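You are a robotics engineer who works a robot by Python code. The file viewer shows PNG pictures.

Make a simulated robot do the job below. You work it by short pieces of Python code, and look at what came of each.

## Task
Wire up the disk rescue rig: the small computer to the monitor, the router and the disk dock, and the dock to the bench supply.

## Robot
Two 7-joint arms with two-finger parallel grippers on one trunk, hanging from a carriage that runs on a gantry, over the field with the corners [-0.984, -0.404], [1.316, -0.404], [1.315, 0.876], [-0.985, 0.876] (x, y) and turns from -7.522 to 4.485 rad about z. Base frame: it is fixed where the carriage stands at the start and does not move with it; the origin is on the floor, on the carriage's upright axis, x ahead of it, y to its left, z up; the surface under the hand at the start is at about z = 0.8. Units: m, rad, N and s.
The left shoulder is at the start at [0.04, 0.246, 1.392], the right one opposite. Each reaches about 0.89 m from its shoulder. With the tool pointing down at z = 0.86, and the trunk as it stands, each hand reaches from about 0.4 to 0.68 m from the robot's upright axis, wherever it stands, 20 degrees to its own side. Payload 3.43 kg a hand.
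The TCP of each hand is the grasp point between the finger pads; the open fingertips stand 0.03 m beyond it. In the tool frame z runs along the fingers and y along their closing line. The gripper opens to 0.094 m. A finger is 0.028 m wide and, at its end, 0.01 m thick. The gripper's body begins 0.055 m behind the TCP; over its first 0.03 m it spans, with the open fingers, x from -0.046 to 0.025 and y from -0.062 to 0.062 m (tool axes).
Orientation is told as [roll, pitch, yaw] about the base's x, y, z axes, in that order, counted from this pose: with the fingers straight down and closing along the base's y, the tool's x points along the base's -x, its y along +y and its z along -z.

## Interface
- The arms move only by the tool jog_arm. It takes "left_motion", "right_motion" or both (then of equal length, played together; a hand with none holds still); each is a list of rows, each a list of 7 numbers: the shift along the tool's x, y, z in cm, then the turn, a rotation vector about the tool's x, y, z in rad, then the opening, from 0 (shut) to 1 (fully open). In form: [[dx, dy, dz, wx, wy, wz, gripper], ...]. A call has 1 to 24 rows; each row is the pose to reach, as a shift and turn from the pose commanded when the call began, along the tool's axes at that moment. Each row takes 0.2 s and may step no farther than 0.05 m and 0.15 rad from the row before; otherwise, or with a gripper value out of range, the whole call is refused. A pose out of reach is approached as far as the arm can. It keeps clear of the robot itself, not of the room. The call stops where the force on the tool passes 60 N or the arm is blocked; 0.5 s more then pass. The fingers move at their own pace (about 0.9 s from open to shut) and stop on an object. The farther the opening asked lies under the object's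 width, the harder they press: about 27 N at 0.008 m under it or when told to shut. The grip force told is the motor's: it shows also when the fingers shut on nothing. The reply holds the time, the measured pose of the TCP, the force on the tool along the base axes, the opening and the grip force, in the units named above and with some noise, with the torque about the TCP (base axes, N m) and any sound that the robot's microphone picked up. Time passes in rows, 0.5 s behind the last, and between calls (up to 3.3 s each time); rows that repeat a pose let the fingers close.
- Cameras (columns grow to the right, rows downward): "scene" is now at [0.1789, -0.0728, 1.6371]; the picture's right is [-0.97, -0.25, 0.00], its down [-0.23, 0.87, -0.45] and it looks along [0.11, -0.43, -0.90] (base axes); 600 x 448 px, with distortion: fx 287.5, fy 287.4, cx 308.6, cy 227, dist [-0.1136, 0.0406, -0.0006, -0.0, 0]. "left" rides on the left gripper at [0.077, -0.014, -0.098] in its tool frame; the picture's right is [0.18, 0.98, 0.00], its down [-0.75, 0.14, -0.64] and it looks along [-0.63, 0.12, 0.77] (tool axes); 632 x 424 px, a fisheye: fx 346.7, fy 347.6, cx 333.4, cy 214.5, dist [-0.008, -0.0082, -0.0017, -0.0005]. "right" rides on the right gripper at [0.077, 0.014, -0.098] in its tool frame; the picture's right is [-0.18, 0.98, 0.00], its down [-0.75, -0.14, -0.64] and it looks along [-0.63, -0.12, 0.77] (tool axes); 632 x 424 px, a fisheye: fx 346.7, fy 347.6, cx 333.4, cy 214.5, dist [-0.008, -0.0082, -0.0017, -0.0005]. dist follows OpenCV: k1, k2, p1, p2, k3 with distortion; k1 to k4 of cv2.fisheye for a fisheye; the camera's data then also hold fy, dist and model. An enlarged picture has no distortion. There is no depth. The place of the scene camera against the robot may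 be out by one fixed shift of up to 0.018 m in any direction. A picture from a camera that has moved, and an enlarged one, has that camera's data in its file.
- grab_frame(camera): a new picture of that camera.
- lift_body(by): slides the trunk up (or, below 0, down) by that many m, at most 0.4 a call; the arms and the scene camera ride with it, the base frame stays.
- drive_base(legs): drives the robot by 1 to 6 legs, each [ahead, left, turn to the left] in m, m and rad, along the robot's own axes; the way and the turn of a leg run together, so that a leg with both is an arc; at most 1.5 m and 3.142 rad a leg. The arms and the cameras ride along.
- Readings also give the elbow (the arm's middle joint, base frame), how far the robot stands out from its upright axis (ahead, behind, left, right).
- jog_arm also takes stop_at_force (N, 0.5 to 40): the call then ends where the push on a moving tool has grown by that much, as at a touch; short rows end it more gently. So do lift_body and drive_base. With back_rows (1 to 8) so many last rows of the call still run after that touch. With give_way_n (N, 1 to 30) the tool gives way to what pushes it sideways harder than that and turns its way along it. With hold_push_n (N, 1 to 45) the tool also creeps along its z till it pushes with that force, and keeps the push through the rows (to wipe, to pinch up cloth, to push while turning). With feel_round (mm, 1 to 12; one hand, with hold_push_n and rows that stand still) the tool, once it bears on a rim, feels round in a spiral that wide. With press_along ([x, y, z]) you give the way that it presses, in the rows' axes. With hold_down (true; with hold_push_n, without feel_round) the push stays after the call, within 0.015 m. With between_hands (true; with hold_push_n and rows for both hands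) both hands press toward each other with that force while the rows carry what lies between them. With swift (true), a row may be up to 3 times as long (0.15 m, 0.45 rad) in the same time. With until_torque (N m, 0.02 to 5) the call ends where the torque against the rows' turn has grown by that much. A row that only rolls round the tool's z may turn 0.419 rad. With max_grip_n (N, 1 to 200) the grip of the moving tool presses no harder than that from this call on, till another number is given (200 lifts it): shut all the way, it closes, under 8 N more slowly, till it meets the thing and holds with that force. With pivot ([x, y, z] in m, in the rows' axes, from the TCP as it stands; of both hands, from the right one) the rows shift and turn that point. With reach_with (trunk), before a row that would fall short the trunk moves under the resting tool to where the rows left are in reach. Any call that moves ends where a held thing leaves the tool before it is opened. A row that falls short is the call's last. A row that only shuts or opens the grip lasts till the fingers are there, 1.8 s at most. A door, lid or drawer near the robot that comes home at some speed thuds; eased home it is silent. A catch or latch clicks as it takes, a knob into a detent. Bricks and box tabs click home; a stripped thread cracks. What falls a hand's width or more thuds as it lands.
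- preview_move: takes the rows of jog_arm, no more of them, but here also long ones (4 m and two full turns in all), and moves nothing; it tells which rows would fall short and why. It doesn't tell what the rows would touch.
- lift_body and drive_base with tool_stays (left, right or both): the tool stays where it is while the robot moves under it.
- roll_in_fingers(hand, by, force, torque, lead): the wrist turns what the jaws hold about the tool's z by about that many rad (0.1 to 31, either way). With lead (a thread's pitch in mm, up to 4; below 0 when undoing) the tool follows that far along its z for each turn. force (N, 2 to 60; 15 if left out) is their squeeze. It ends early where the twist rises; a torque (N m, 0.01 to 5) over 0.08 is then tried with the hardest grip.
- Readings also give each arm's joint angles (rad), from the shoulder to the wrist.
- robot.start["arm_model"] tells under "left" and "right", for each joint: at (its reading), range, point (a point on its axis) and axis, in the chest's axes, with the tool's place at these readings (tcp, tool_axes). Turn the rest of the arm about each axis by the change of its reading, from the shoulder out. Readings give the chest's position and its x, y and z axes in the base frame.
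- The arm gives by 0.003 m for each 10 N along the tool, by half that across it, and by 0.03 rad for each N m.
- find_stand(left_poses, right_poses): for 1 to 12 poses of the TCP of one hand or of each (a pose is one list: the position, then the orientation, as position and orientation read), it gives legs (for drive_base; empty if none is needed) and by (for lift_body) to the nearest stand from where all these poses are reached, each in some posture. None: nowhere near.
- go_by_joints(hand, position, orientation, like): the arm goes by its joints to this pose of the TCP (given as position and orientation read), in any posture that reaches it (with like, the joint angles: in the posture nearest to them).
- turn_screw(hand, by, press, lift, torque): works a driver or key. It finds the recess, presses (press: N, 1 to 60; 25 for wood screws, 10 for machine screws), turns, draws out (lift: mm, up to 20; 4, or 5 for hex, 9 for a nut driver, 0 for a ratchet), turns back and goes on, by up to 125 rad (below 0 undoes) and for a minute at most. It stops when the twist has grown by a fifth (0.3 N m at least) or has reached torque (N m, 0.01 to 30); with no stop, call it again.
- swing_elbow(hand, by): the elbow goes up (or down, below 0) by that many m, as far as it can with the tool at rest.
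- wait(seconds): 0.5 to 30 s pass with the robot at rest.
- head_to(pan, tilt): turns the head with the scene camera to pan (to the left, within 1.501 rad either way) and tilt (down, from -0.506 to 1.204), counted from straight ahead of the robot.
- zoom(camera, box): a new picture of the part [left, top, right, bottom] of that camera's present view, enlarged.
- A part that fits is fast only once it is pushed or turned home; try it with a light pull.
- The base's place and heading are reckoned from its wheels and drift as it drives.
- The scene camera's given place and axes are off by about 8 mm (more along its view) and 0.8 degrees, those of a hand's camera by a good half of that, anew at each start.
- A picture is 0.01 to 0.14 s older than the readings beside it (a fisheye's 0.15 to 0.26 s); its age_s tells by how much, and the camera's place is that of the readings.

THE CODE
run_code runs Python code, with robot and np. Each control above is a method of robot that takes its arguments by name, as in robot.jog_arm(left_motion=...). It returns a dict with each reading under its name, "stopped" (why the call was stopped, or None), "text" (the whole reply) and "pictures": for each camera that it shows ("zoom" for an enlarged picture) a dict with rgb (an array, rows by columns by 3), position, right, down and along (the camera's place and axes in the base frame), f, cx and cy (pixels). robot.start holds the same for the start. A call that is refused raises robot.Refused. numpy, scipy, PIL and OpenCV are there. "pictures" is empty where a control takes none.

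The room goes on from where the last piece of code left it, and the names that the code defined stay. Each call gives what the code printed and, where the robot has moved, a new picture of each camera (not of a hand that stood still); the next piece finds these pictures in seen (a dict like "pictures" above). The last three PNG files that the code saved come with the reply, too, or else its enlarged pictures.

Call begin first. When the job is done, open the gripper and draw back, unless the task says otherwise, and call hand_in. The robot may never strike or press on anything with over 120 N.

Request:
begin()

```text
The code runs in /workdir/runs/start0.
time_s: 0.0
left_position: [0.3173, -0.0463, 1.0879]
left_orientation: [0.002, 0.001, 0.001]
left_contact_force: [0.1, 0.3, 0.5]
left_torque: [0.01, 0.01, -0.01]
left_width: 0.094
left_finger_force: 0.1
left_joint angles: [2.091, -0.145, -2.15, 2.009, -0.78, 0.22, -2.625]
left_elbow: [0.338, 0.1673, 1.541]
right_position: [0.3638, -0.3921, 1.0975]
right_orientation: [0.0, 0.0, 0.001]
right_contact_force: [-0.8, 0.7, -0.5]
right_torque: [-0.03, -0.03, 0.01]
right_width: 0.0939
right_finger_force: 0.1
right_joint angles: [-0.586, 2.204, 0.141, 2.185, -0.848, 0.141, 2.477]
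right_elbow: [0.1807, -0.5159, 1.5417]
trunk travel left (down, up): [-0.625, 0.156]
robot x, y, heading: [0.0037, -0.0038, -0.0]
stands out: [0.418, 0.094, 0.311, 0.601]
chest position: [0.0002, -0.0009, 1.3927]
chest axes: [[1.0, 0.0, 0.0], [0.0, 1.0, 0.0], [0.0, 0.0, 1.0]]
head pan, tilt: [-1.316, 1.108]
at 0 s; pictures: scene, right, left
```

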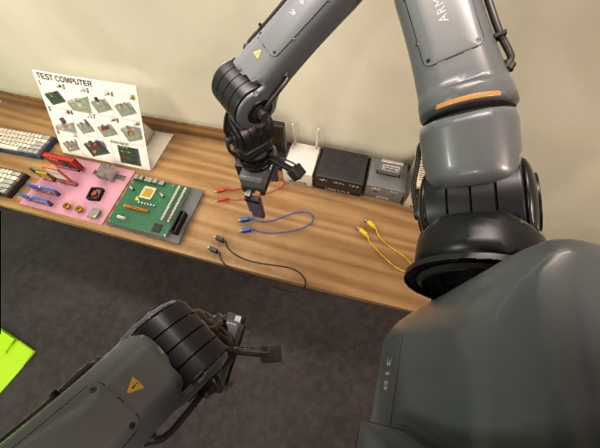

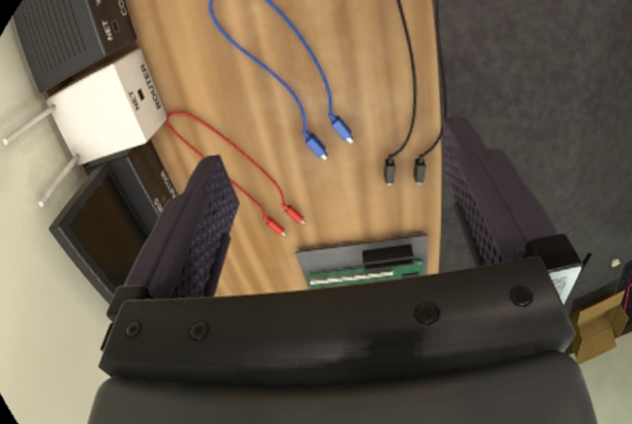

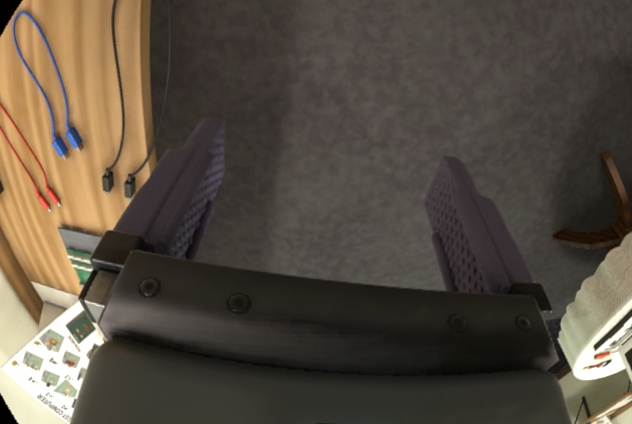

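```python
import json
print({k:v for k,v in robot.start.items() if k not in ('pictures',)})
for k,v in robot.start['pictures'].items():
    print(k,{a:b for a,b in v.items() if a!='rgb'})
r=robot.zoom(camera='scene',box=[260,110,440,240])
r=robot.zoom(camera='scene',box=[190,170,430,310])
```

```text
{'stopped': None, 'text': 'time_s: 0.0\nleft_position: [0.3173, -0.0463, 1.0879]\nleft_orientation: [0.002, 0.001, 0.001]\nleft_contact_force: [0.1, 0.3, 0.5]\nleft_torque: [0.01, 0.01, -0.01]\nleft_width: 0.094\nleft_finger_force: 0.1\nleft_joint angles: [2.091, -0.145, -2.15, 2.009, -0.78, 0.22, -2.625]\nleft_elbow: [0.338, 0.1673, 1.541]\nright_position: [0.3638, -0.3921, 1.0975]\nright_orientation: [0.0, 0.0, 0.001]\nright_contact_force: [-0.8, 0.7, -0.5]\nright_torque: [-0.03, -0.03, 0.01]\nright_width: 0.0939\nright_finger_force: 0.1\nright_joint angles: [-0.586, 2.204, 0.141, 2.185, -0.848, 0.141, 2.477]\nright_elbow: [0.1807, -0.5159, 1.5417]\ntrunk travel left (down, up): [-0.625, 0.156]\nrobot x, y, heading: [0.0037, -0.0038, -0.0]\nstands out: [0.418, 0.094, 0.311, 0.601]\nchest position: [0.0002, -0.0009, 1.3927]\nchest axes: [[1.0, 0.0, 0.0], [0.0, 1.0, 0.0], [0.0, 0.0, 1.0]]\nhead pan, tilt: [-1.316, 1.108]', 'time_s': 0.0, 'left_position': [0.3173, -0.0463, 1.0879], 'left_orientation': [0.002, 0.001, 0.001], 'left_contact_force': [0.1, 0.3, 0.5], 'left_torque': [0.01, 0.01, -0.01], 'left_width': 0.094, 'left_finger_force': 0.1, 'left_joint angles': [2.091, -0.145, -2.15, 2.009, -0.78, 0.22, -2.625], 'left_elbow': [0.338, 0.1673, 1.541], 'right_position': [0.3638, -0.3921, 1.0975], 'right_orientation': [0.0, 0.0, 0.001], 'right_contact_force': [-0.8, 0.7, -0.5], 'right_torque': [-0.03, -0.03, 0.01], 'right_width': 0.0939, 'right_finger_force': 0.1, 'right_joint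 angles': [-0.586, 2.204, 0.141, 2.185, -0.848, 0.141, 2.477], 'right_elbow': [0.1807, -0.5159, 1.5417], 'trunk travel left (down, up)': [-0.625, 0.156], 'robot x, y, heading': [0.0037, -0.0038, -0.0], 'stands out': [0.418, 0.094, 0.311, 0.601], 'chest position': [0.0002, -0.0009, 1.3927], 'chest axes': [[1.0, 0.0, 0.0], [0.0, 1.0, 0.0], [0.0, 0.0, 1.0]], 'head pan, tilt': [-1.316, 1.108], 'arm_model': {'left': {'at': [2.09125, -0.14469, -2.15059, 2.00922, -0.78051, 0.22044, -2.6248], 'range': [[-1.15192, 2.96706], [-0.40143, 2.56563], [-2.56563, 2.56563], [0.03491, 2.51327], [-1.46608, 1.46608], [-2.00713, 2.00713], [-3.00197, 3.00197]], 'point': [[0.04, 0.1732, 0.0], [0.04, 0.2462, 0.0], [0.1273, 0.2315, 0.05], [0.3361, 0.1714, 0.15], [0.3025, -0.0385, -0.0395], [0.3173, -0.0469, -0.1158], [0.3173, -0.0468, -0.1708]], 'axis': [[0.0, -1.0, 0.0], [-0.4973, 0.0, 0.8676], [-0.8585, 0.1443, -0.4921], [0.4846, 0.5421, -0.6865], [-0.8485, 0.4821, -0.2183], [0.4939, 0.8695, 0.0004], [0.0002, -0.0005, 1.0]], 'slides': [False, False, False, False, False, False, False], 'tcp': [0.3173, -0.0468, -0.3058], 'tool_axes': [[-1.0, -0.0001, 0.0002], [-0.0001, 1.0, 0.0005], [-0.0002, 0.0005, -1.0]]}, 'right': {'at': [-0.58678, 2.20383, 0.1419, 2.18515, -0.84875, 0.1419, 2.47697], 'range': [[-1.15192, 2.96706], [-0.40143, 2.56563], [-2.56563, 2.56563], [0.03491, 2.51327], [-1.46608, 1.46608], [-2.00713, 2.00713], [-3.00197, 3.00197]], 'point': [[0.04, -0.1732, 0.0], [0.04, -0.2462, 0.0], [0.0733, -0.3281, 0.0501], [0.1787, -0.5167, 0.1528], [0.3549, -0.3849, -0.028], [0.3636, -0.3917, -0.1054], [0.3636, -0.3917, -0.1604]], 'axis': [[0.0, -1.0, 0.0], [-0.8327, 0.0, 0.5537], [0.3276, -0.8062, 0.4927], [0.324, 0.5857, 0.7429], [0.7792, -0.6106, 0.1414], [0.6168, 0.7872, 0.0], [0.0, 0.0, -1.0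]], 'slides': [False, False, False, False, False, False, False], 'tcp': [0.3636, -0.3917, -0.2954], 'tool_axes': [[-1.0, 0.0, 0.0], [0.0, 1.0, 0.0], [0.0, 0.0, -1.0]]}}}
scene {'position': array([ 0.1789, -0.0728,  1.6371]), 'right': array([-0.9678, -0.2517,  0.    ]), 'down': array([-0.2253,  0.8663, -0.4459]), 'along': array([ 0.1122, -0.4315, -0.8951]), 'f': 287.5, 'cx': 308.6, 'cy': 227.0, 'fy': 287.4, 'dist': array([-0.1136,  0.0406, -0.0006, -0.    ,  0.    ]), 'model': 'radial', 'age_s': 0.116}
right {'position': array([ 0.2866, -0.3776,  1.1934]), 'right': array([ 0.1839,  0.9829, -0.0012]), 'down': array([ 0.7547, -0.1405,  0.6408]), 'along': array([ 0.6297, -0.1188, -0.7677]), 'f': 346.7, 'cx': 333.4, 'cy': 214.5, 'fy': 347.6, 'dist': array([-0.008 , -0.0082, -0.0017, -0.0005]), 'model': 'fisheye', 'age_s': 0.174}
left {'position': array([ 0.2408, -0.0598,  1.1827]), 'right': array([-1.837e-01,  9.830e-01,  8.000e-04]), 'down': array([0.7545, 0.1404, 0.641 ]), 'along': array([ 0.6301,  0.1184, -0.7675]), 'f': 346.7, 'cx': 333.4, 'cy': 214.5, 'fy': 347.6, 'dist': array([-0.008 , -0.0082, -0.0017, -0.0005]), 'model': 'fisheye', 'age_s': 0.202}
at 0 s; pictures: 002_zoom.png, 003_zoom.png
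```

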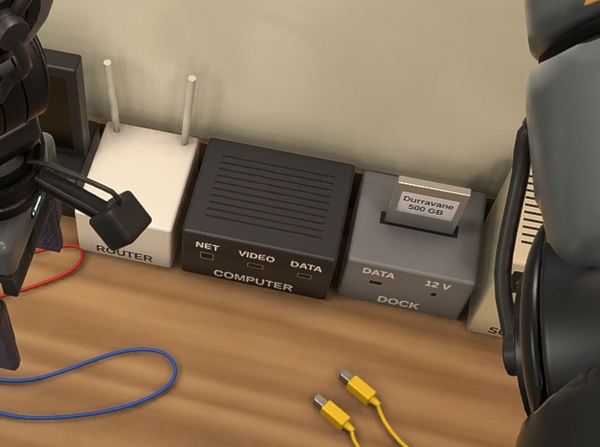

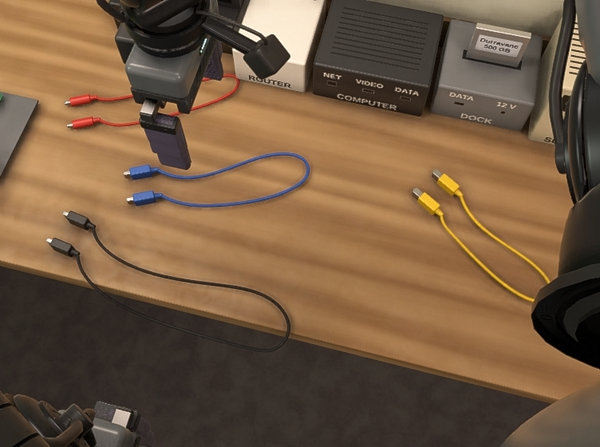

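```python
import cv2, time
from scipy.spatial.transform import Rotation as Rot
from PIL import Image, ImageDraw
np.set_printoptions(precision=4,suppress=True,linewidth=150)
def camR(p): return np.array([p['right'],p['down'],p['along']],float).T
def Kmat(p): return np.array([[p['f'],0,p['cx']],[0,p.get('fy',p['f']),p['cy']],[0,0,1.]])
def ray(p,u,v):
    K=Kmat(p); pt=np.array([[[u,v]]],float)
    m=p.get('model'); d=p.get('dist')
    if m=='fisheye': n=cv2.fisheye.undistortPoints(pt,K,np.array(d,float))[0,0]
    elif d is not None and m is not None: n=cv2.undistortPointsIter(pt,K,np.array(d,float),None,None,(3,100,1e-9))[0,0]
    else: n=np.array([(u-K[0,2])/K[0,0],(v-K[1,2])/K[1,1]])
    r=camR(p)@np.array([n[0],n[1],1.]); return r/np.linalg.norm(r)
def onplane(p,u,v,val=0.8,ax=2):
    r=ray(p,u,v); o=np.array(p['position'],float); return o+r*(val-o[ax])/r[ax]
def proj(p,X):
    X=np.atleast_2d(np.array(X,float)); c=(X-np.array(p['position']))@camR(p)
    K=Kmat(p); m=p.get('model'); d=p.get('dist')
    if m=='fisheye': o=cv2.fisheye.projectPoints(c[None],np.zeros(3),np.zeros(3),K,np.array(d,float))[0][0]
    elif d is not None and m is not None: o=cv2.projectPoints(c,np.zeros(3),np.zeros(3),K,np.array(d,float))[0][:,0]
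    else: o=np.c_[c[:,0]/c[:,2]*K[0,0]+K[0,2],c[:,1]/c[:,2]*K[1,1]+K[1,2]]
    return o
def tri(obs):
    A=np.zeros((3,3));b=np.zeros(3)
    for p,u,v in obs:
        r=ray(p,u,v);M=np.eye(3)-np.outer(r,r);A+=M;b+=M@np.array(p['position'])
    X=np.linalg.solve(A,b)
    return X,[ (proj(p,X)[0]-[u,v]).round(1) for p,u,v in obs]
P=robot.start['pictures']
s=P['scene']
for n,(u,v) in dict(router_bl=(284,183),router_br=(311,188),comp_bl=(315,189),comp_br=(359,197),dock_br=(400,204),yel1=(367,221),yel2=(359,229),blue1=(241,219),blue2=(242,230),red1=(217,190),red2=(218,200),blk1=(216,236),blk2=(210,248),edge1=(100,234),edge2=(400,309)).items():
    print(n,onplane(s,u,v))
print(tri([(s,216,236),(P['right'],389,184),(P['left'],107,191)]))
print(tri([(s,217,190),(P['right'],284,235),(P['left'],50,211)]))
```

```text
router_bl [ 0.4117 -0.6226  0.8   ]
router_br [ 0.3141 -0.6259  0.8   ]
comp_bl [ 0.2995 -0.6254  0.8   ]
comp_br [ 0.1447 -0.6319  0.8   ]
dock_br [ 0.0026 -0.6405  0.8   ]
yel1 [ 0.1027 -0.5463  0.8   ]
yel2 [ 0.1233 -0.5105  0.8   ]
blue1 [ 0.5085 -0.4485  0.8   ]
blue2 [ 0.4909 -0.4112  0.8   ]
red1 [ 0.633  -0.5361  0.8   ]
red2 [ 0.6131 -0.4984  0.8   ]
blk1 [ 0.566  -0.3692  0.8   ]
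blk2 [ 0.5686 -0.3251  0.8   ]
edge1 [ 0.9614 -0.2723  0.8   ]
edge2 [-0.0396 -0.2857  0.8   ]
(array([ 0.5585, -0.3561,  0.8164]), [array([-0.9,  2. ]), array([-2. ,  0.9]), array([-2.6, -0.6])])
(array([ 0.6327, -0.5239,  0.8064]), [array([-1.8,  1.8]), array([-2. ,  1.4]), array([-2.3, -2.3])])
at 0 s; pictures: none, as the robot has not moved
```

```python
def show(r,keys=None):
    print(r['text'])
r=robot.drive_base(legs=[[0.2,0.06,0],[0,0,-np.pi/2]])
show(r)
r=robot.head_to(pan=0,tilt=0.95)
show(r)
```

```text
time_s: 5.2
left_position: [0.1597, -0.2591, 1.0864]
left_orientation: [0.001, -0.001, -1.526]
left_contact_force: [0.3, 0.2, 0.0]
left_torque: [0.0, 0.02, 0.02]
left_width: 0.094
left_finger_force: 0.0
left_joint angles: [2.091, -0.145, -2.15, 2.009, -0.78, 0.222, -2.625]
left_elbow: [0.3789, -0.2671, 1.5439]
right_position: [-0.1832, -0.3207, 1.0967]
right_orientation: [0.0, -0.001, -1.525]
right_contact_force: [-0.3, -0.1, 0.7]
right_torque: [-0.01, 0.01, -0.05]
right_width: 0.0939
right_finger_force: 0.1
right_joint angles: [-0.586, 2.203, 0.141, 2.185, -0.848, 0.141, 2.477]
right_elbow: [-0.3151, -0.1429, 1.5423]
trunk travel left (down, up): [-0.625, 0.156]
robot x, y, heading: [0.1952, 0.0604, -1.529]
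stands out: [0.418, 0.094, 0.311, 0.602]
chest position: [0.1927, 0.0611, 1.3928]
chest axes: [[0.0448, -0.999, -0.0001], [0.999, 0.0448, -0.0001], [0.0001, -0.0001, 1.0]]
head pan, tilt: [-1.316, 1.108]
time_s: 7.1
left_position: [0.1601, -0.2592, 1.0864]
left_orientation: [-0.001, -0.001, -1.526]
left_contact_force: [-0.2, -0.8, 0.1]
left_torque: [0.0, 0.0, -0.01]
left_width: 0.094
left_finger_force: 0.0
left_joint angles: [2.091, -0.145, -2.15, 2.009, -0.78, 0.22, -2.625]
left_elbow: [0.3789, -0.2671, 1.5439]
right_position: [-0.1828, -0.3211, 1.0967]
right_orientation: [0.0, -0.001, -1.525]
right_contact_force: [-0.3, -0.3, 0.3]
right_torque: [-0.01, -0.01, -0.03]
right_width: 0.0939
right_finger_force: 0.0
right_joint angles: [-0.586, 2.204, 0.141, 2.185, -0.848, 0.141, 2.477]
right_elbow: [-0.3195, -0.1406, 1.5427]
trunk travel left (down, up): [-0.625, 0.156]
robot x, y, heading: [0.1952, 0.0604, -1.529]
stands out: [0.418, 0.094, 0.311, 0.601]
chest position: [0.1927, 0.061, 1.3928]
chest axes: [[0.0457, -0.999, 0.0], [0.999, 0.0457, 0.0], [0.0, 0.0, 1.0]]
head pan, tilt: [0.0, 0.949]
at 7 s; pictures: scene, right, left
```

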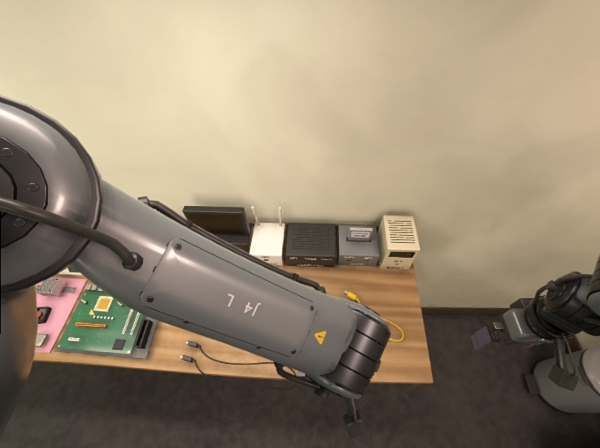

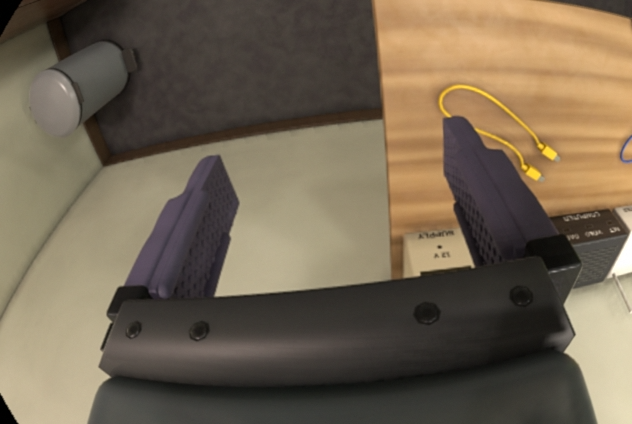

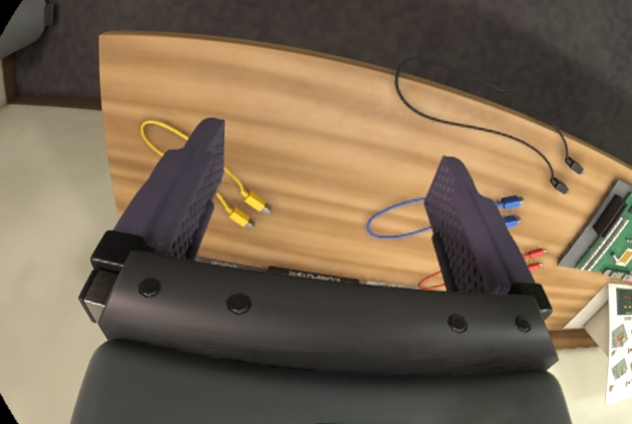

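```python
R0=np.diag([-1.,1,-1])
def o2R(o): return Rot.from_euler('xyz',o).as_matrix()@R0
def R2o(R): return Rot.from_matrix(R@R0.T).as_euler('xyz')
ST={'r':r}
GR={'left':1.0,'right':1.0}
def upd(r):
    ST['r']=r; return r
def pose(h,r=None):
    r=r or ST['r']; return np.array(r[h+'_position'],float),o2R(r[h+'_orientation'])
def brief(r,h):
    print(f"t={r['time_s']} {h} p={r[h+'_position']} o={r[h+'_orientation']} F={r[h+'_contact_force']} T={r[h+'_torque']} w={r[h+'_width']} gf={r[h+'_finger_force']} stopped={r['stopped']}")
    ex=[l for l in r['text'].split('\n') if not any(l.startswith(k) for k in ('time_s','left_','right_','trunk travel','robot x','stands out','chest ','head pan'))]
    if ex: print('   ',' | '.join(ex))
def mkrows(p0,Ra,p1,Rb,g,step=0.04,astep=0.12,n=None):
    d=Ra.T@(p1-p0); w=Rot.from_matrix(Ra.T@Rb).as_rotvec()
    if n is None: n=max(1,int(np.ceil(np.linalg.norm(d)/step)),int(np.ceil(np.linalg.norm(w)/astep)))
    return [list(d*100*(i+1)/n)+list(w*(i+1)/n)+[g] for i in range(n)]
def move(h,p=None,R=None,g=None,step=0.04,astep=0.12,hold=0,quiet=False,**kw):
    if g is not None: GR[h]=g
    p0,Ra=pose(h)
    p=p0 if p is None else np.array(p,float); R=Ra if R is None else R
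    while True:
        p0,Ra=pose(h)
        rows=mkrows(p0,Ra,p,R,GR[h],step,astep)
        more=len(rows)+hold>24
        rows=rows[:min(20,len(rows)-1)] if more else rows+[rows[-1]]*hold
        r=upd(robot.jog_arm(**{h+'_motion':[[float(x) for x in q] for q in rows]},**kw))
        if r['stopped'] or not more: break
    if not quiet or r['stopped']: brief(r,h)
    return r
def prev(h,p,R):
    p0,Ra=pose(h); rows=mkrows(p0,Ra,np.array(p,float),R,GR[h],n=8)
    r=robot.preview_move(**{h+'_motion':[[float(x) for x in q] for q in rows]}); print(r['text']); return r
def TR(yaw,tilt=0.,roll=0.):
    # fingers lean 'tilt' toward the heading 'yaw'
    return Rot.from_euler('z',yaw).as_matrix()@Rot.from_euler('x',roll).as_matrix()@Rot.from_euler('y',-tilt).as_matrix()@R0
print(TR(-np.pi/2,0.5))
print(r.keys())
prev('left',[0.55,-0.30,1.1],TR(-np.pi/2))
```

```text
[[-0.      1.      0.    ]
 [ 0.8776  0.     -0.4794]
 [-0.4794  0.     -0.8776]]
dict_keys(['stopped', 'text', 'time_s', 'left_position', 'left_orientation', 'left_contact_force', 'left_torque', 'left_width', 'left_finger_force', 'left_joint angles', 'left_elbow', 'right_position', 'right_orientation', 'right_contact_force', 'right_torque', 'right_width', 'right_finger_force', 'right_joint angles', 'right_elbow', 'trunk travel left (down, up)', 'robot x, y, heading', 'stands out', 'chest position', 'chest axes', 'head pan, tilt', 'pictures'])
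left hand would fall short: row 5, 6, 7, 8 (row 5: joint 3, 7 at its end (1 is at the shoulder); short by 0.036 m and 0.017 rad; another posture of the arm reaches the last pose; with reach_with the robot looks for a place from which the rows are in reach)
at 7 s; pictures: scene
```

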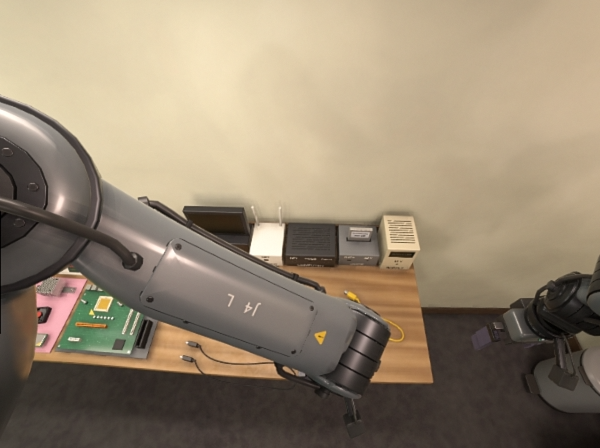

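```python
from scipy.optimize import least_squares
AM=robot.start['arm_model']
def fk(h,q,full=False):
    m=AM[h]; T=np.eye(4); pts=[]
    for i in range(7):
        a=np.array(m['axis'][i]);a=a/np.linalg.norm(a);p=np.array(m['point'][i])
        pts.append(T[:3,:3]@p+T[:3,3])
        Ri=Rot.from_rotvec(a*(q[i]-m['at'][i])).as_matrix(); Ti=np.eye(4);Ti[:3,:3]=Ri;Ti[:3,3]=p-Ri@p
        T=T@Ti
    p=T[:3,:3]@np.array(m['tcp'])+T[:3,3]; R=T[:3,:3]@np.array(m['tool_axes']).T
    return (p,R,np.array(pts)) if full else (p,R)
def chest(r=None):
    r=r or ST['r']; return np.array(r['chest position']),np.array(r['chest axes']).T
def ik_all(h,p,R,ch=None,n=30,seed=0,q0=None):
    c,C=ch or chest(); pl=C.T@(np.array(p)-c); Rl=C.T@R
    rg=np.array(AM[h]['range']); mid=rg.mean(1); half=(rg[:,1]-rg[:,0])/2
    rs=np.random.RandomState(seed); out=[]
    def f(q):
        a,B=fk(h,q); return np.r_[(a-pl)*100,Rot.from_matrix(B@Rl.T).as_rotvec()*30,0.3*((q-mid)/half)**3]
    for k in range(n if q0 is None else 1):
        s=least_squares(f,mid+half*rs.uniform(-.9,.9,7) if q0 is None else np.clip(q0,rg[:,0]+1e-3,rg[:,1]-1e-3),bounds=(rg[:,0],rg[:,1]),max_nfev=60)
        if np.linalg.norm(s.fun[:6])<0.2 and not any(np.abs(s.x-o[1]).max()<0.15 for o in out):
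            out.append((float(np.min(half-np.abs(s.x-mid))),s.x,c+C@fk(h,s.x,True)[2][3]))
    return sorted(out,key=lambda o:-o[0])
c,C=chest()
for h in('left','right'):
    a,B=fk(h,ST['r'][h+'_joint angles']); print(c+C@a,R2o(C@B))
for h,p,R in [('left',[0.5,-0.35,1.05],TR(-np.pi/2)),('left',[0.42,-0.55,0.84],TR(-np.pi/2,0.5)),('left',[0.42,-0.45,0.82],TR(0,0.5)),('right',[0.0,-0.55,0.84],TR(-np.pi/2,0.5)),('right',[0.0,-0.45,0.82],TR(0,0.5))]:
    print(h,p,R2o(R))
    for o in ik_all(h,p,R,n=12): print('  ',round(o[0],2),o[1].round(2),o[2].round(2))
```

```text
[ 0.16  -0.258  1.087] [-0.0006  0.0003 -1.5257]
[-0.1822 -0.3204  1.0975] [-0.0005 -0.0013 -1.5255]
left [0.5, -0.35, 1.05] [ 0.      0.     -1.5708]
left [0.42, -0.55, 0.84] [ 0.     -0.5    -1.5708]
   0.8 [ 0.59  0.4  -0.84  1.08 -0.49 -0.76  1.18] [ 0.56 -0.16  1.14]
   0.69 [ 0.46  0.29 -0.56  1.1  -0.38 -0.86  0.85] [ 0.53 -0.13  1.11]
   0.63 [ 0.41  0.22 -0.44  1.11 -0.3  -0.9   0.66] [ 0.51 -0.12  1.1 ]
left [0.42, -0.45, 0.82] [ 0.  -0.5  0. ]
   0.47 [ 0.48  0.08 -0.8   0.94  0.63 -1.54  1.55] [ 0.45 -0.14  1.1 ]
   0.19 [ 1.06  0.01 -1.88  0.57 -1.28 -0.44 -2.48] [ 0.43 -0.26  1.22]
right [0.0, -0.55, 0.84] [ 0.     -0.5    -1.5708]
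   0.84 [ 0.51  0.44 -0.78  1.19 -0.46 -0.84  1.21] [-0.17 -0.17  1.13]
   0.73 [ 0.38  0.33 -0.53  1.2  -0.33 -0.92  0.88] [-0.14 -0.14  1.1 ]
right [0.0, -0.45, 0.82] [ 0.  -0.5  0. ]
   0.62 [ 0.89  0.64 -1.47  1.07 -0.84  0.16  0.35] [-0.22 -0.23  1.21]
   0.48 [ 0.76  0.6  -1.18  1.02 -0.99  0.03  0.19] [-0.21 -0.21  1.19]
   0.36 [ 0.65  0.54 -0.9   0.96 -1.11 -0.13  0.04] [-0.2  -0.2   1.16]
   0.31 [ 0.4  -0.09  0.64  0.97 -1.09 -1.42 -0.99] [-0.03 -0.14  1.09]
   0.22 [ 1.22 -0.18  2.26  0.94  1.15 -0.21  2.23] [-0.   -0.3   1.26]
   0.12 [ 1.06 -0.28  1.8   0.87  1.28 -0.56  2.47] [ 0.03 -0.27  1.22]
at 7 s; pictures: none, as the robot has not moved
```

```python
for h,p in [('left',[0.48,-0.36,1.08]),('right',[-0.1,-0.36,1.08])]:
    R=TR(-np.pi/2,0.5)
    so=ik_all(h,p,R,n=20)
    for o in so: print(h,'  ',round(o[0],2),o[1].round(2),o[2].round(2))
```

```text
left    0.23 [ 1.44  1.14 -1.69  2.28 -1.14 -0.63  2.54] [ 0.74 -0.12  1.37]
left    0.21 [-0.06  0.22 -0.17  2.31  0.69 -1.75 -0.46] [0.51 0.02 1.06]
right    0.16 [ 1.32  1.3  -1.58  2.35 -1.15 -0.65  2.52] [-0.36 -0.12  1.36]
right    0.14 [-0.14  0.22 -0.05  2.37  0.73 -1.76 -0.5 ] [-0.13  0.02  1.06]
at 7 s; pictures: none, as the robot has not moved
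```

```python
for h,p in [('left',[0.52,-0.45,1.05]),('left',[0.50,-0.42,1.0]),('right',[-0.1,-0.42,1.0])]:
    R=TR(-np.pi/2,0.5)
    so=ik_all(h,p,R,n=20)
    for o in so: print(h,p,'  ',round(o[0],2),o[1].round(2),o[2].round(2))
```

```text
left [0.52, -0.45, 1.05]    0.44 [ 1.2   1.08 -1.44  1.92 -1.03 -0.55  2.17] [ 0.73 -0.13  1.33]
left [0.52, -0.45, 1.05]    0.39 [ 1.07  1.07 -1.28  1.91 -1.08 -0.58  2.14] [ 0.73 -0.12  1.31]
left [0.52, -0.45, 1.05]    0.37 [ 0.17  0.02  0.02  1.95  0.71 -1.64 -0.76] [ 0.45 -0.05  1.06]
left [0.5, -0.42, 1.0]    0.5 [ 0.88  1.06 -1.22  1.95 -0.96 -0.7   2.08] [ 0.73 -0.11  1.28]
left [0.5, -0.42, 1.0]    0.42 [ 0.68  1.01 -0.96  1.94 -1.04 -0.75  2.01] [ 0.72 -0.1   1.25]
left [0.5, -0.42, 1.0]    0.36 [ 0.55  0.96 -0.78  1.94 -1.1  -0.8   1.96] [ 0.71 -0.08  1.22]
left [0.5, -0.42, 1.0]    0.29 [ 0.03 -0.11  0.06  1.98  0.64 -1.49 -0.78] [ 0.41 -0.01  1.06]
left [0.5, -0.42, 1.0]    0.26 [ 0.03 -0.14  0.33  1.99 -0.57 -1.49  0.17] [ 0.4  -0.01  1.06]
right [-0.1, -0.42, 1.0]    0.48 [ 0.78  1.15 -1.15  2.03 -0.96 -0.74  2.15] [-0.34 -0.13  1.28]
right [-0.1, -0.42, 1.0]    0.46 [ 0.65  1.12 -0.99  2.03 -1.   -0.76  2.11] [-0.34 -0.12  1.27]
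right [-0.1, -0.42, 1.0]    0.41 [ 0.51  1.08 -0.8   2.02 -1.06 -0.79  2.06] [-0.33 -0.11  1.25]
right [-0.1, -0.42, 1.0]    0.31 [-0.03 -0.09  0.09  2.05  0.73 -1.49 -0.81] [-0.02 -0.01  1.05]
right [-0.1, -0.42, 1.0]    0.0 [ 1.89 -0.4   2.57  2.06  0.58 -0.58 -2.96] [ 0.08 -0.3   1.47]
at 7 s; pictures: none, as the robot has not moved
```

```python
r=upd(robot.go_by_joints(hand='left',position=[0.52,-0.42,1.08],orientation=[0,-0.5,-np.pi/2],like=[1.2,1.08,-1.44,1.92,-1.03,-0.55,2.17]))
show(r)
r=upd(robot.go_by_joints(hand='right',position=[-0.12,-0.42,1.06],orientation=[0,-0.5,-np.pi/2],like=[1.0,1.15,-1.3,2.03,-0.96,-0.7,2.15]))
show(r)
```

```text
time_s: 13.0
left_position: [0.5193, -0.4207, 1.0794]
left_orientation: [0.004, -0.502, -1.573]
left_contact_force: [-0.5, -0.4, 0.4]
left_torque: [0.02, 0.04, 0.03]
left_width: 0.094
left_finger_force: 0.1
left_joint angles: [1.204, 1.152, -1.367, 2.068, -1.145, -0.55, 2.278]
left_elbow: [0.7444, -0.1127, 1.3374]
right_position: [-0.1828, -0.3211, 1.0967]
right_orientation: [0.0, -0.001, -1.525]
right_contact_force: [0.6, 0.6, 0.3]
right_torque: [-0.02, -0.02, 0.01]
right_width: 0.0939
right_finger_force: 0.0
right_joint angles: [-0.581, 2.204, 0.141, 2.187, -0.852, 0.145, 2.477]
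right_elbow: [-0.3159, -0.1432, 1.5435]
trunk travel left (down, up): [-0.625, 0.156]
robot x, y, heading: [0.1952, 0.0604, -1.529]
stands out: [0.523, 0.094, 0.617, 0.601]
chest position: [0.1934, 0.0597, 1.3897]
chest axes: [[0.0457, -0.999, 0.0], [0.999, 0.0457, -0.0001], [0.0001, 0.0, 1.0]]
head pan, tilt: [0.002, 0.949]
time_s: 17.0
left_position: [0.5192, -0.4204, 1.0789]
left_orientation: [0.005, -0.502, -1.575]
left_contact_force: [0.4, 0.3, -0.3]
left_torque: [0.01, -0.01, -0.02]
left_width: 0.094
left_finger_force: 0.0
left_joint angles: [1.178, 1.15, -1.358, 2.059, -1.129, -0.562, 2.258]
left_elbow: [0.7448, -0.1084, 1.3405]
right_position: [-0.12, -0.4206, 1.0606]
right_orientation: [0.005, -0.501, -1.571]
right_contact_force: [0.2, -0.1, 0.9]
right_torque: [0.02, 0.03, 0.01]
right_width: 0.0939
right_finger_force: 0.1
right_joint angles: [1.007, 1.244, -1.255, 2.115, -1.077, -0.618, 2.272]
right_elbow: [-0.3581, -0.1254, 1.3292]
trunk travel left (down, up): [-0.625, 0.156]
robot x, y, heading: [0.1952, 0.0605, -1.529]
stands out: [0.523, 0.094, 0.617, 0.633]
chest position: [0.1923, 0.0605, 1.3954]
chest axes: [[0.0457, -0.999, -0.0001], [0.999, 0.0457, 0.0], [0.0, -0.0001, 1.0]]
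head pan, tilt: [0.002, 0.949]
at 17 s; pictures: scene, right, left
```

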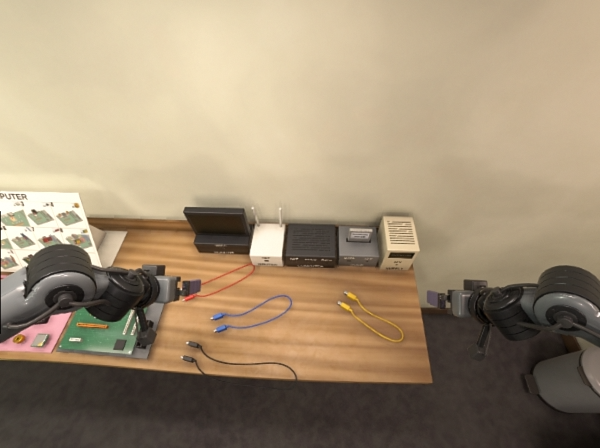

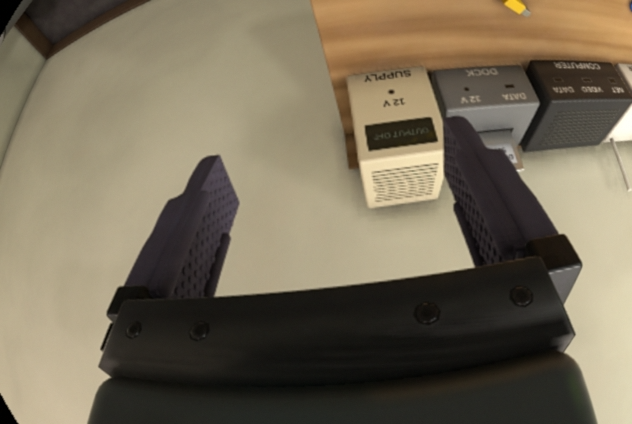

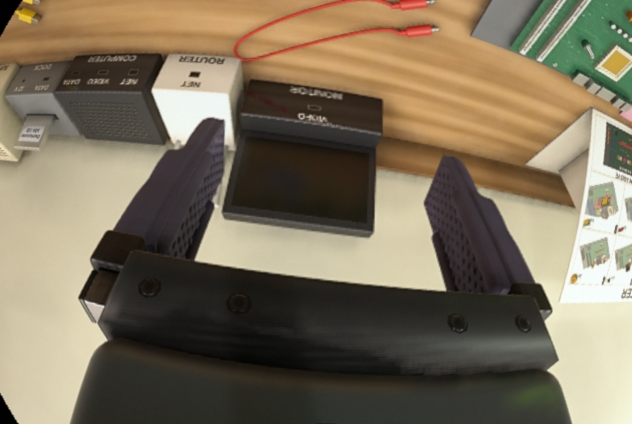

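```python
S1=seen['scene']; L1=seen['left']; Rr1=seen['right']
z1=robot.zoom(camera='scene',box=[175,195,305,290])['pictures']['zoom']
z2=robot.zoom(camera='scene',box=[295,205,425,320])['pictures']['zoom']
z3=robot.zoom(camera='scene',box=[165,275,305,385])['pictures']['zoom']
print({k:v for k,v in z1.items() if k!='rgb'},z1['rgb'].shape)
```

```text
{'position': array([ 0.2041, -0.189 ,  1.6552]), 'right': array([-0.9989, -0.0466,  0.    ]), 'down': array([-0.0379,  0.8122, -0.5822]), 'along': array([ 0.0271, -0.5816, -0.8131]), 'f': 1287.4, 'cx': 615.9, 'cy': 151.3, 'age_s': 0.097} (447, 600, 3)
at 17 s; pictures: 012_zoom.png, 013_zoom.png, 014_zoom.png
```

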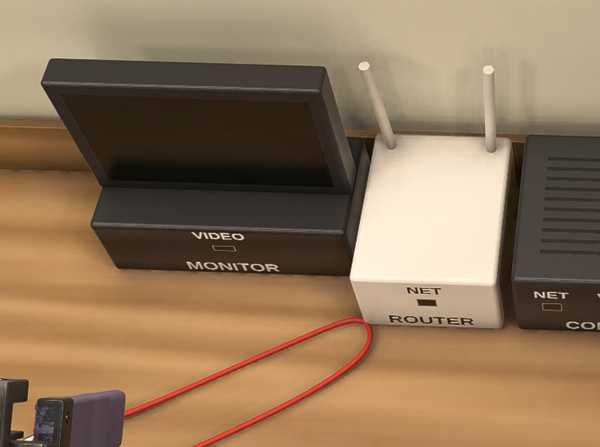

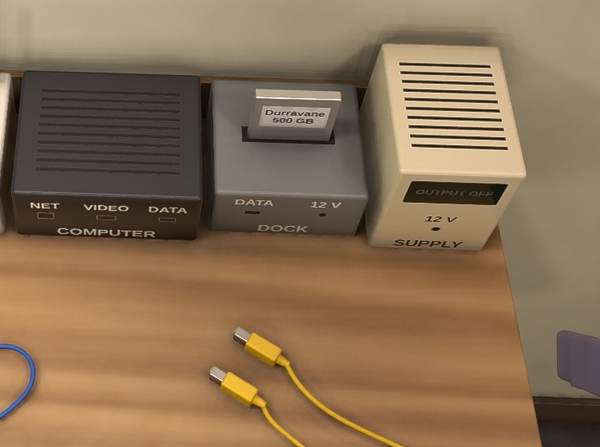

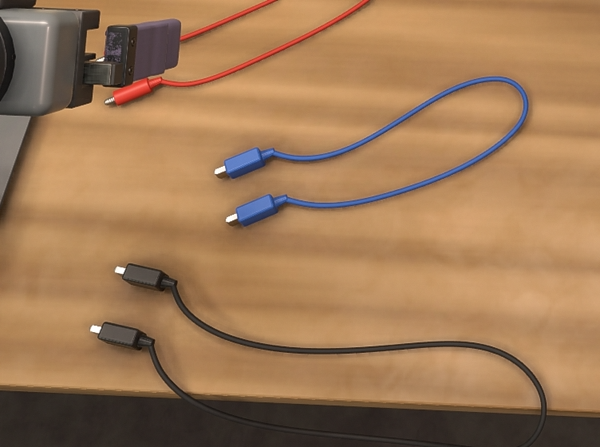

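```python
rough={}
for n,obs in dict(
 mon=[(z1,224,248),(L1,314,107)],
 rout=[(z1,427,302),(L1,194,74)],
 cnet=[(z2,46,215),(L1,133,72),(Rr1,611,80)],
 cvid=[(z2,106,217),(L1,103,73),(Rr1,587,79)],
 cdat=[(z2,167,220),(L1,77,76),(Rr1,559,80)],
 ddat=[(z2,252,212),(Rr1,509,86),(L1,39,76)],
 d12=[(z2,322,215),(Rr1,466,89)],
 s12=[(z2,435,229),(Rr1,391,91)]).items():
    X,e=tri(obs); rough[n]=X; print(n,X,e)
for n,(z,u,v) in dict(y1=(z2,262,347),y2=(z2,238,389),b1=(z3,243,163),b2=(z3,255,210),k1=(z3,145,277),k2=(z3,120,335),r2=(z3,135,92)).items():
    print(n,onplane(z,u,v,0.806))
print('supply top',tri([(z2,400,174),(Rr1,445,149)]),tri([(z2,524,178),(Rr1,356,161)]))
print('mon top',tri([(z1,41,82),(L1,373,236)]),tri([(z1,320,92),(L1,223,217)]))
```

```text
mon [ 0.5154 -0.6717  0.8342] [array([3.7, 3. ]), array([1.6, 2. ])]
rout [ 0.3576 -0.6281  0.8402] [array([3.4, 5.7]), array([1.7, 3.1])]
cnet [ 0.2687 -0.625   0.8421] [array([1. , 7.8]), array([1.6, 2. ]), array([-0.6,  2.4])]
cvid [ 0.2182 -0.625   0.8428] [array([0.8, 7.9]), array([1.5, 1.1]), array([-0.6,  3.3])]
cdat [ 0.1675 -0.6265  0.8434] [array([0.1, 5.5]), array([ 1. , -0.4]), array([-0.4,  3.6])]
ddat [ 0.0902 -0.6282  0.8472] [array([ 7.7, 13.3]), array([1.6, 2.7]), array([3.7, 3.9])]
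d12 [ 0.0358 -0.6477  0.8293] [array([-2.2,  2.7]), array([-1.1,  1.9])]
s12 [-0.0621 -0.6436  0.8214] [array([-2.2,  2. ]), array([-1.1,  1.7])]
y1 [ 0.0869 -0.5381  0.806 ]
y2 [ 0.1075 -0.5019  0.806 ]
b1 [ 0.4916 -0.4503  0.806 ]
b2 [ 0.4739 -0.4149  0.806 ]
k1 [ 0.5444 -0.363   0.806 ]
k2 [ 0.5511 -0.3231  0.806 ]
r2 [ 0.5938 -0.5039  0.806 ]
supply top (array([-0.0141, -0.644 ,  0.9133]), [array([ 0.6, -0.6]), array([ 0.4, -0.4])]) (array([-0.1154, -0.6485,  0.9087]), [array([ 2.7, -1.4]), array([ 1.5, -1.4])])
mon top (array([ 0.6085, -0.7039,  0.9891]), [array([0.8, 0.2]), array([0.3, 0.2])]) (array([ 0.4218, -0.7021,  0.9915]), [array([0.6, 0.4]), array([0.2, 0.2])])
at 17 s; pictures: none, as the robot has not moved
```

```python
def zoomat(cam,X,half=0.03,pic=None,aspect=632/424,minpx=None):
    p=pic or robot.grab_frame(camera=cam)['pictures'][cam]
    u,v=proj(p,X)[0]; d=np.linalg.norm(np.array(X)-p['position'])
    H,W=p['rgb'].shape[:2]
    hw=max(half/d*p['f'],W/12 if minpx is None else minpx); hh=hw*H/W
    u=np.clip(u,hw,W-hw); v=np.clip(v,hh,H-hh)
    return robot.zoom(camera=cam,box=[float(u-hw),float(v-hh),float(u+hw),float(v+hh)])['pictures']['zoom']
def ortho(p,O,ex,ey,w,h,res):
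    # picture centred on O; right = ex, up = ey
    O=np.array(O,float);ex=np.array(ex,float);ey=np.array(ey,float)
    W=int(round(w/res));H=int(round(h/res))
    a,b=np.meshgrid((np.arange(W)-W/2)*res,(H/2-np.arange(H))*res)
    X=O+a.reshape(-1,1)*ex+b.reshape(-1,1)*ey
    uv=proj(p,X).astype(np.float32).reshape(H,W,2)
    return cv2.remap(np.ascontiguousarray(p['rgb']),uv[...,0],uv[...,1],cv2.INTER_CUBIC)
def gam(im,g=0.6): return (255*(im/255.)**g).astype(np.uint8)
NF=[0]
def save(im,name=None):
    NF[0]+=1; name=name or f'v{NF[0]}.png'; Image.fromarray(np.ascontiguousarray(im)).save(name); return name
YW=-np.pi/2
move('right',[-0.0,-0.53,0.95],TR(YW,0.5))
move('right',[-0.0,-0.56,0.87],TR(YW,0.5))
VA={}
f=robot.grab_frame(camera='right')['pictures']['right']; VA['full']=f
for n,X in dict(s12=[-0.062,-0.64,0.83],d12=[0.036,-0.64,0.83],ddat=[0.095,-0.64,0.83]).items():
    VA[n]=zoomat('right',X,pic=f)
```

```text
t=18.5 right p=[0.0019, -0.5299, 0.9492] o=[-0.007, -0.497, -1.565] F=[0.2, -0.4, -0.3] T=[-0.01, 0.02, 0.02] w=0.0939 gf=0.1 stopped=None
    right joints allow a turn about the tool's z of: [3.491, -5.76]
t=19.6 right p=[-0.0011, -0.5618, 0.8715] o=[0.003, -0.502, -1.575] F=[-1.2, -0.4, -1.0] T=[0.01, 0.01, -0.02] w=0.0939 gf=0.0 stopped=None
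    right joints allow a turn about the tool's z of: [3.316, -5.585]
at 20 s; pictures: scene, right, 018_zoom.png, 019_zoom.png, 020_zoom.png
```

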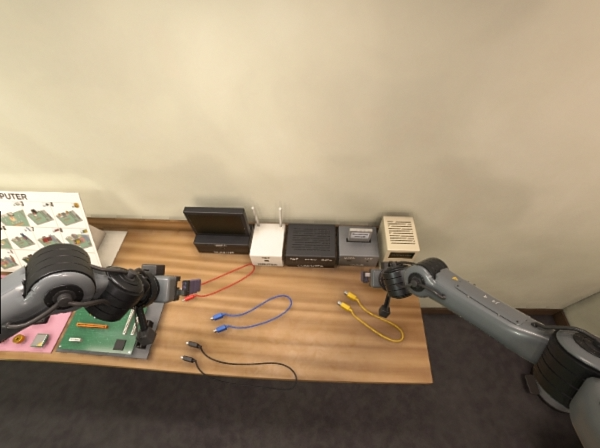

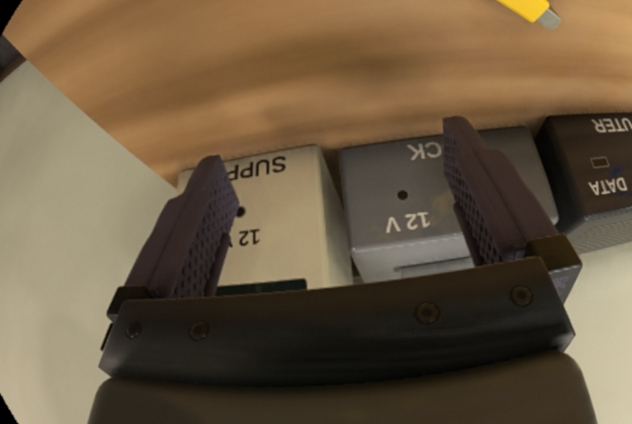

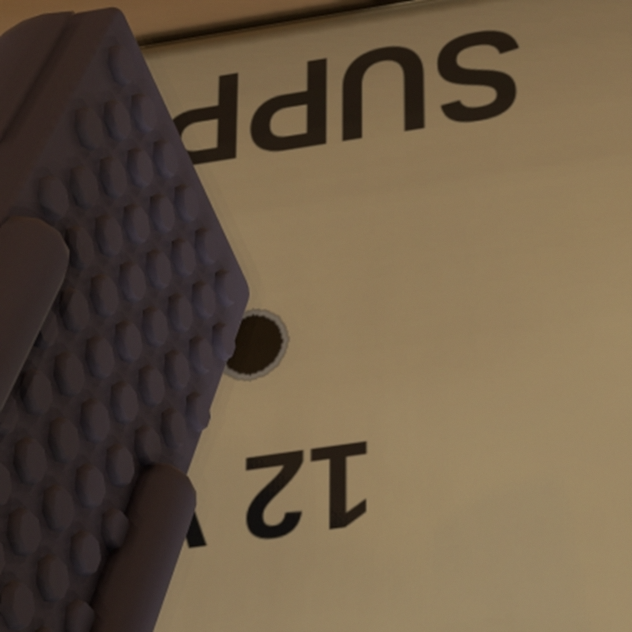

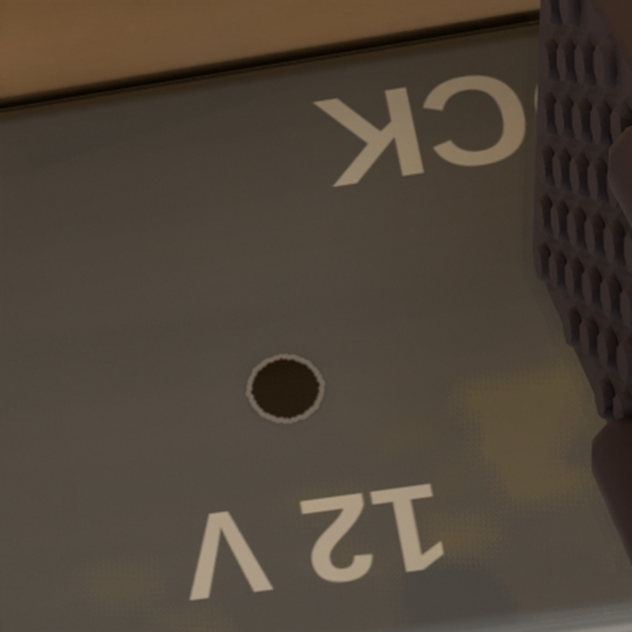

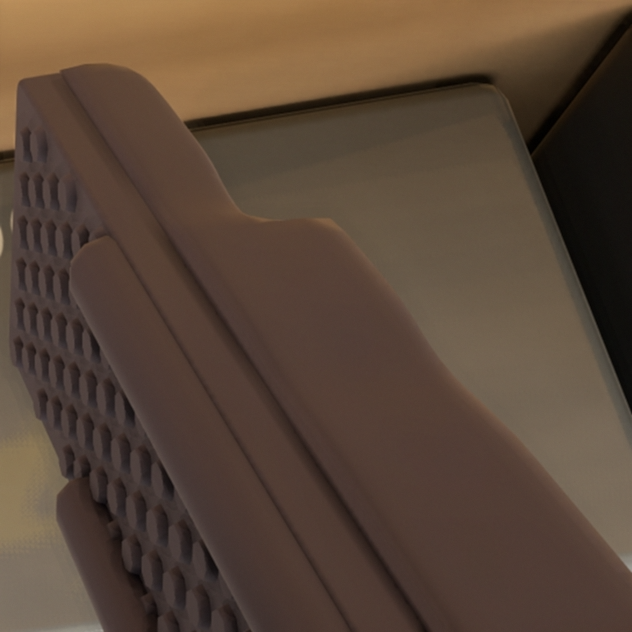

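```python
print({k:v for k,v in VA['d12'].items() if k!='rgb'})
move('right',[0.08,-0.56,0.87],TR(YW,0.5))
VB={}
f=robot.grab_frame(camera='right')['pictures']['right']; VB['full']=f
for n,X in dict(d12=[0.036,-0.64,0.83],ddat=[0.095,-0.64,0.83]).items():
    VB[n]=zoomat('right',X,pic=f)
move('right',[0.19,-0.56,0.87],TR(YW,0.5))
VC={}
f=robot.grab_frame(camera='right')['pictures']['right']; VC['full']=f
for n,X in dict(cdat=[0.168,-0.635,0.83],cvid=[0.218,-0.635,0.83]).items():
    VC[n]=zoomat('right',X,pic=f)
for p in (VB['ddat'],VC['cdat'],VC['cvid']): save(gam(p['rgb'][::-1,::-1]))
```

```text
{'position': array([ 0.0149, -0.4469,  0.9204]), 'right': array([ 0.9824, -0.1642,  0.0897]), 'down': array([-0.1433, -0.3524,  0.9248]), 'along': array([-0.1202, -0.9213, -0.3698]), 'f': 1940.4, 'cx': -110.2, 'cy': 496.1, 'age_s': 0.194}
t=20.7 right p=[0.079, -0.5548, 0.8678] o=[0.002, -0.502, -1.577] F=[-0.8, -0.2, -0.5] T=[-0.03, -0.02, 0.01] w=0.0939 gf=0.1 stopped=None
    right joints allow a turn about the tool's z of: [3.142, -5.76]
t=21.7 right p=[0.1886, -0.5633, 0.8692] o=[-0.003, -0.499, -1.566] F=[0.6, -0.6, 0.2] T=[-0.02, -0.01, -0.04] w=0.0939 gf=0.2 stopped=None
    right joints allow a turn about the tool's z of: [2.793, -5.934]
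at 22 s; pictures: scene, right, v1.png, v2.png, v3.png
```

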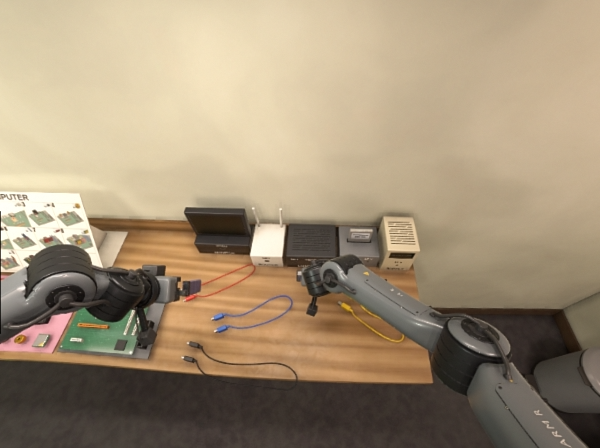

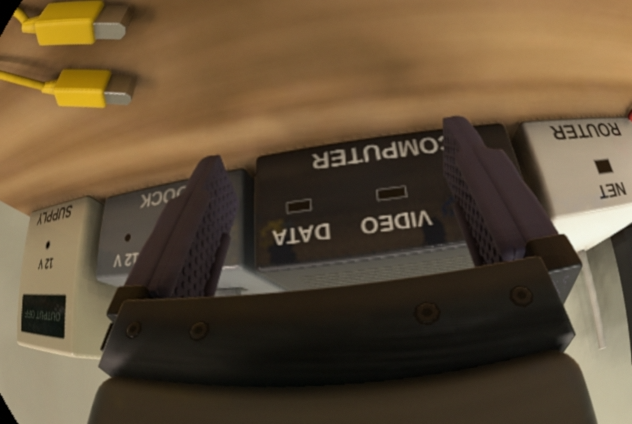

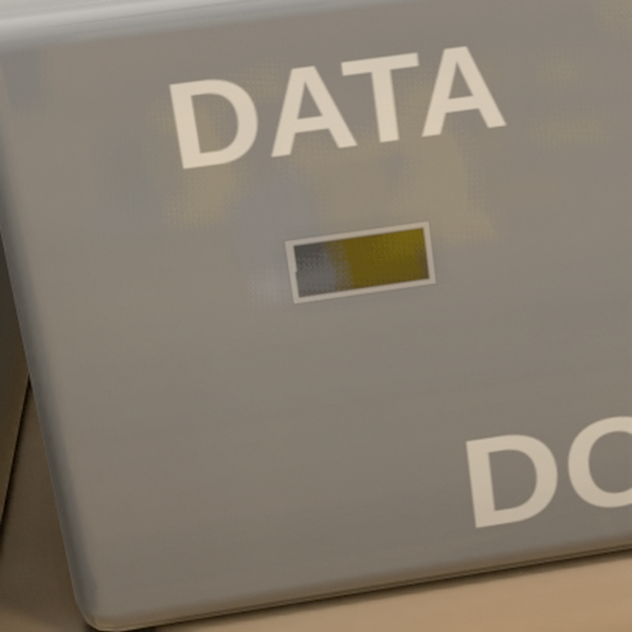

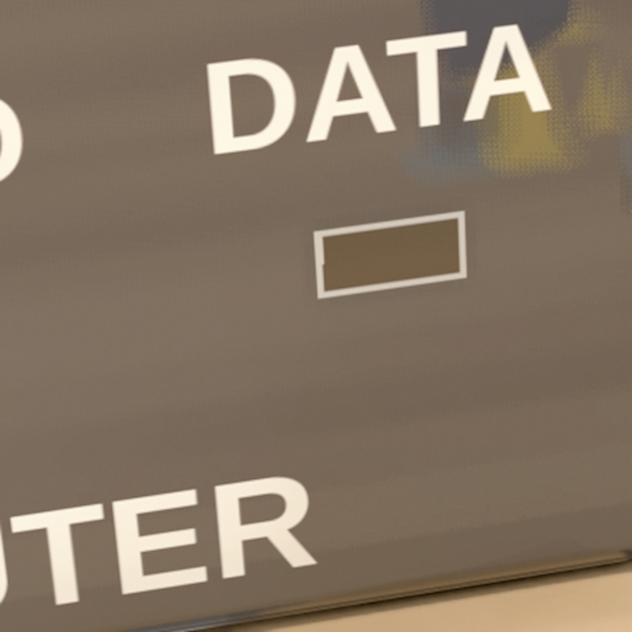

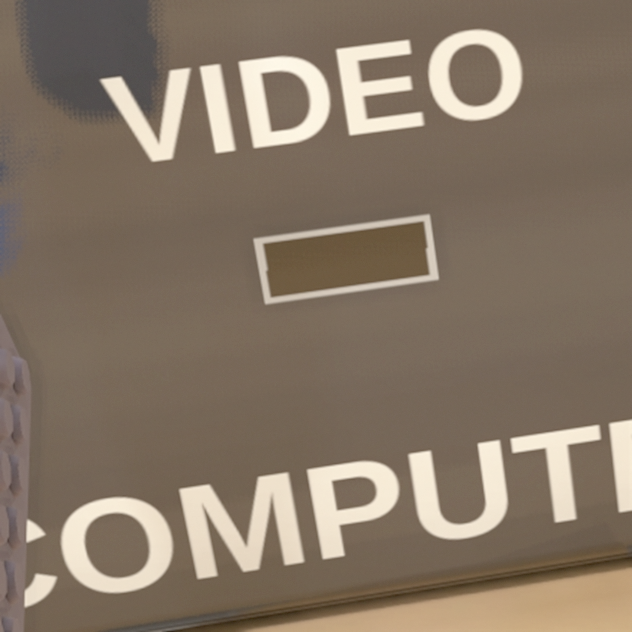

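```python
for i in range(3):
    r=upd(robot.wait(seconds=0.5)); brief(r,'right'); print(r['chest position'])
move('right',[0.265,-0.56,0.87],TR(YW,0.5),hold=3)
for i in range(2):
    r=upd(robot.wait(seconds=0.5)); brief(r,'right'); print(r['chest position'])
VD={}
f=robot.grab_frame(camera='right')['pictures']['right']; VD['full']=f
for n,X in dict(cnet=[0.27,-0.635,0.83],rout=[0.358,-0.635,0.83],cvid=[0.218,-0.635,0.83]).items():
    VD[n]=zoomat('right',X,pic=f); save(gam(VD[n]['rgb'][::-1,::-1]))
```

```text
t=22.2 right p=[0.1891, -0.5632, 0.8692] o=[-0.001, -0.499, -1.566] F=[-0.4, -0.2, 0.6] T=[0.0, -0.03, -0.03] w=0.0939 gf=0.1 stopped=None
[0.191, 0.0597, 1.3972]
t=22.7 right p=[0.1891, -0.5631, 0.8691] o=[-0.001, -0.499, -1.566] F=[0.5, 0.6, 0.2] T=[0.01, 0.0, 0.02] w=0.0939 gf=0.0 stopped=None
[0.191, 0.0597, 1.3972]
t=23.2 right p=[0.189, -0.5631, 0.8691] o=[-0.001, -0.499, -1.566] F=[-1.3, -1.1, 0.0] T=[0.0, 0.01, 0.01] w=0.0939 gf=0.1 stopped=None
[0.191, 0.0597, 1.3972]
t=24.4 right p=[0.2677, -0.5608, 0.8708] o=[-0.001, -0.499, -1.566] F=[0.0, 0.3, -0.6] T=[-0.01, 0.02, 0.01] w=0.0939 gf=0.0 stopped=None
    right joints allow a turn about the tool's z of: [2.443, -5.934]
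t=24.9 right p=[0.2678, -0.5608, 0.8707] o=[-0.001, -0.499, -1.566] F=[0.0, 0.8, 0.1] T=[0.0, 0.01, 0.02] w=0.0939 gf=0.1 stopped=None
[0.191, 0.0597, 1.3972]
t=25.4 right p=[0.2677, -0.5608, 0.8707] o=[-0.001, -0.499, -1.566] F=[-0.3, -0.1, 0.3] T=[-0.01, 0.0, -0.01] w=0.0939 gf=0.0 stopped=None
[0.191, 0.0597, 1.3972]
at 25 s; pictures: scene, right, v4.png, v5.png, v6.png
```

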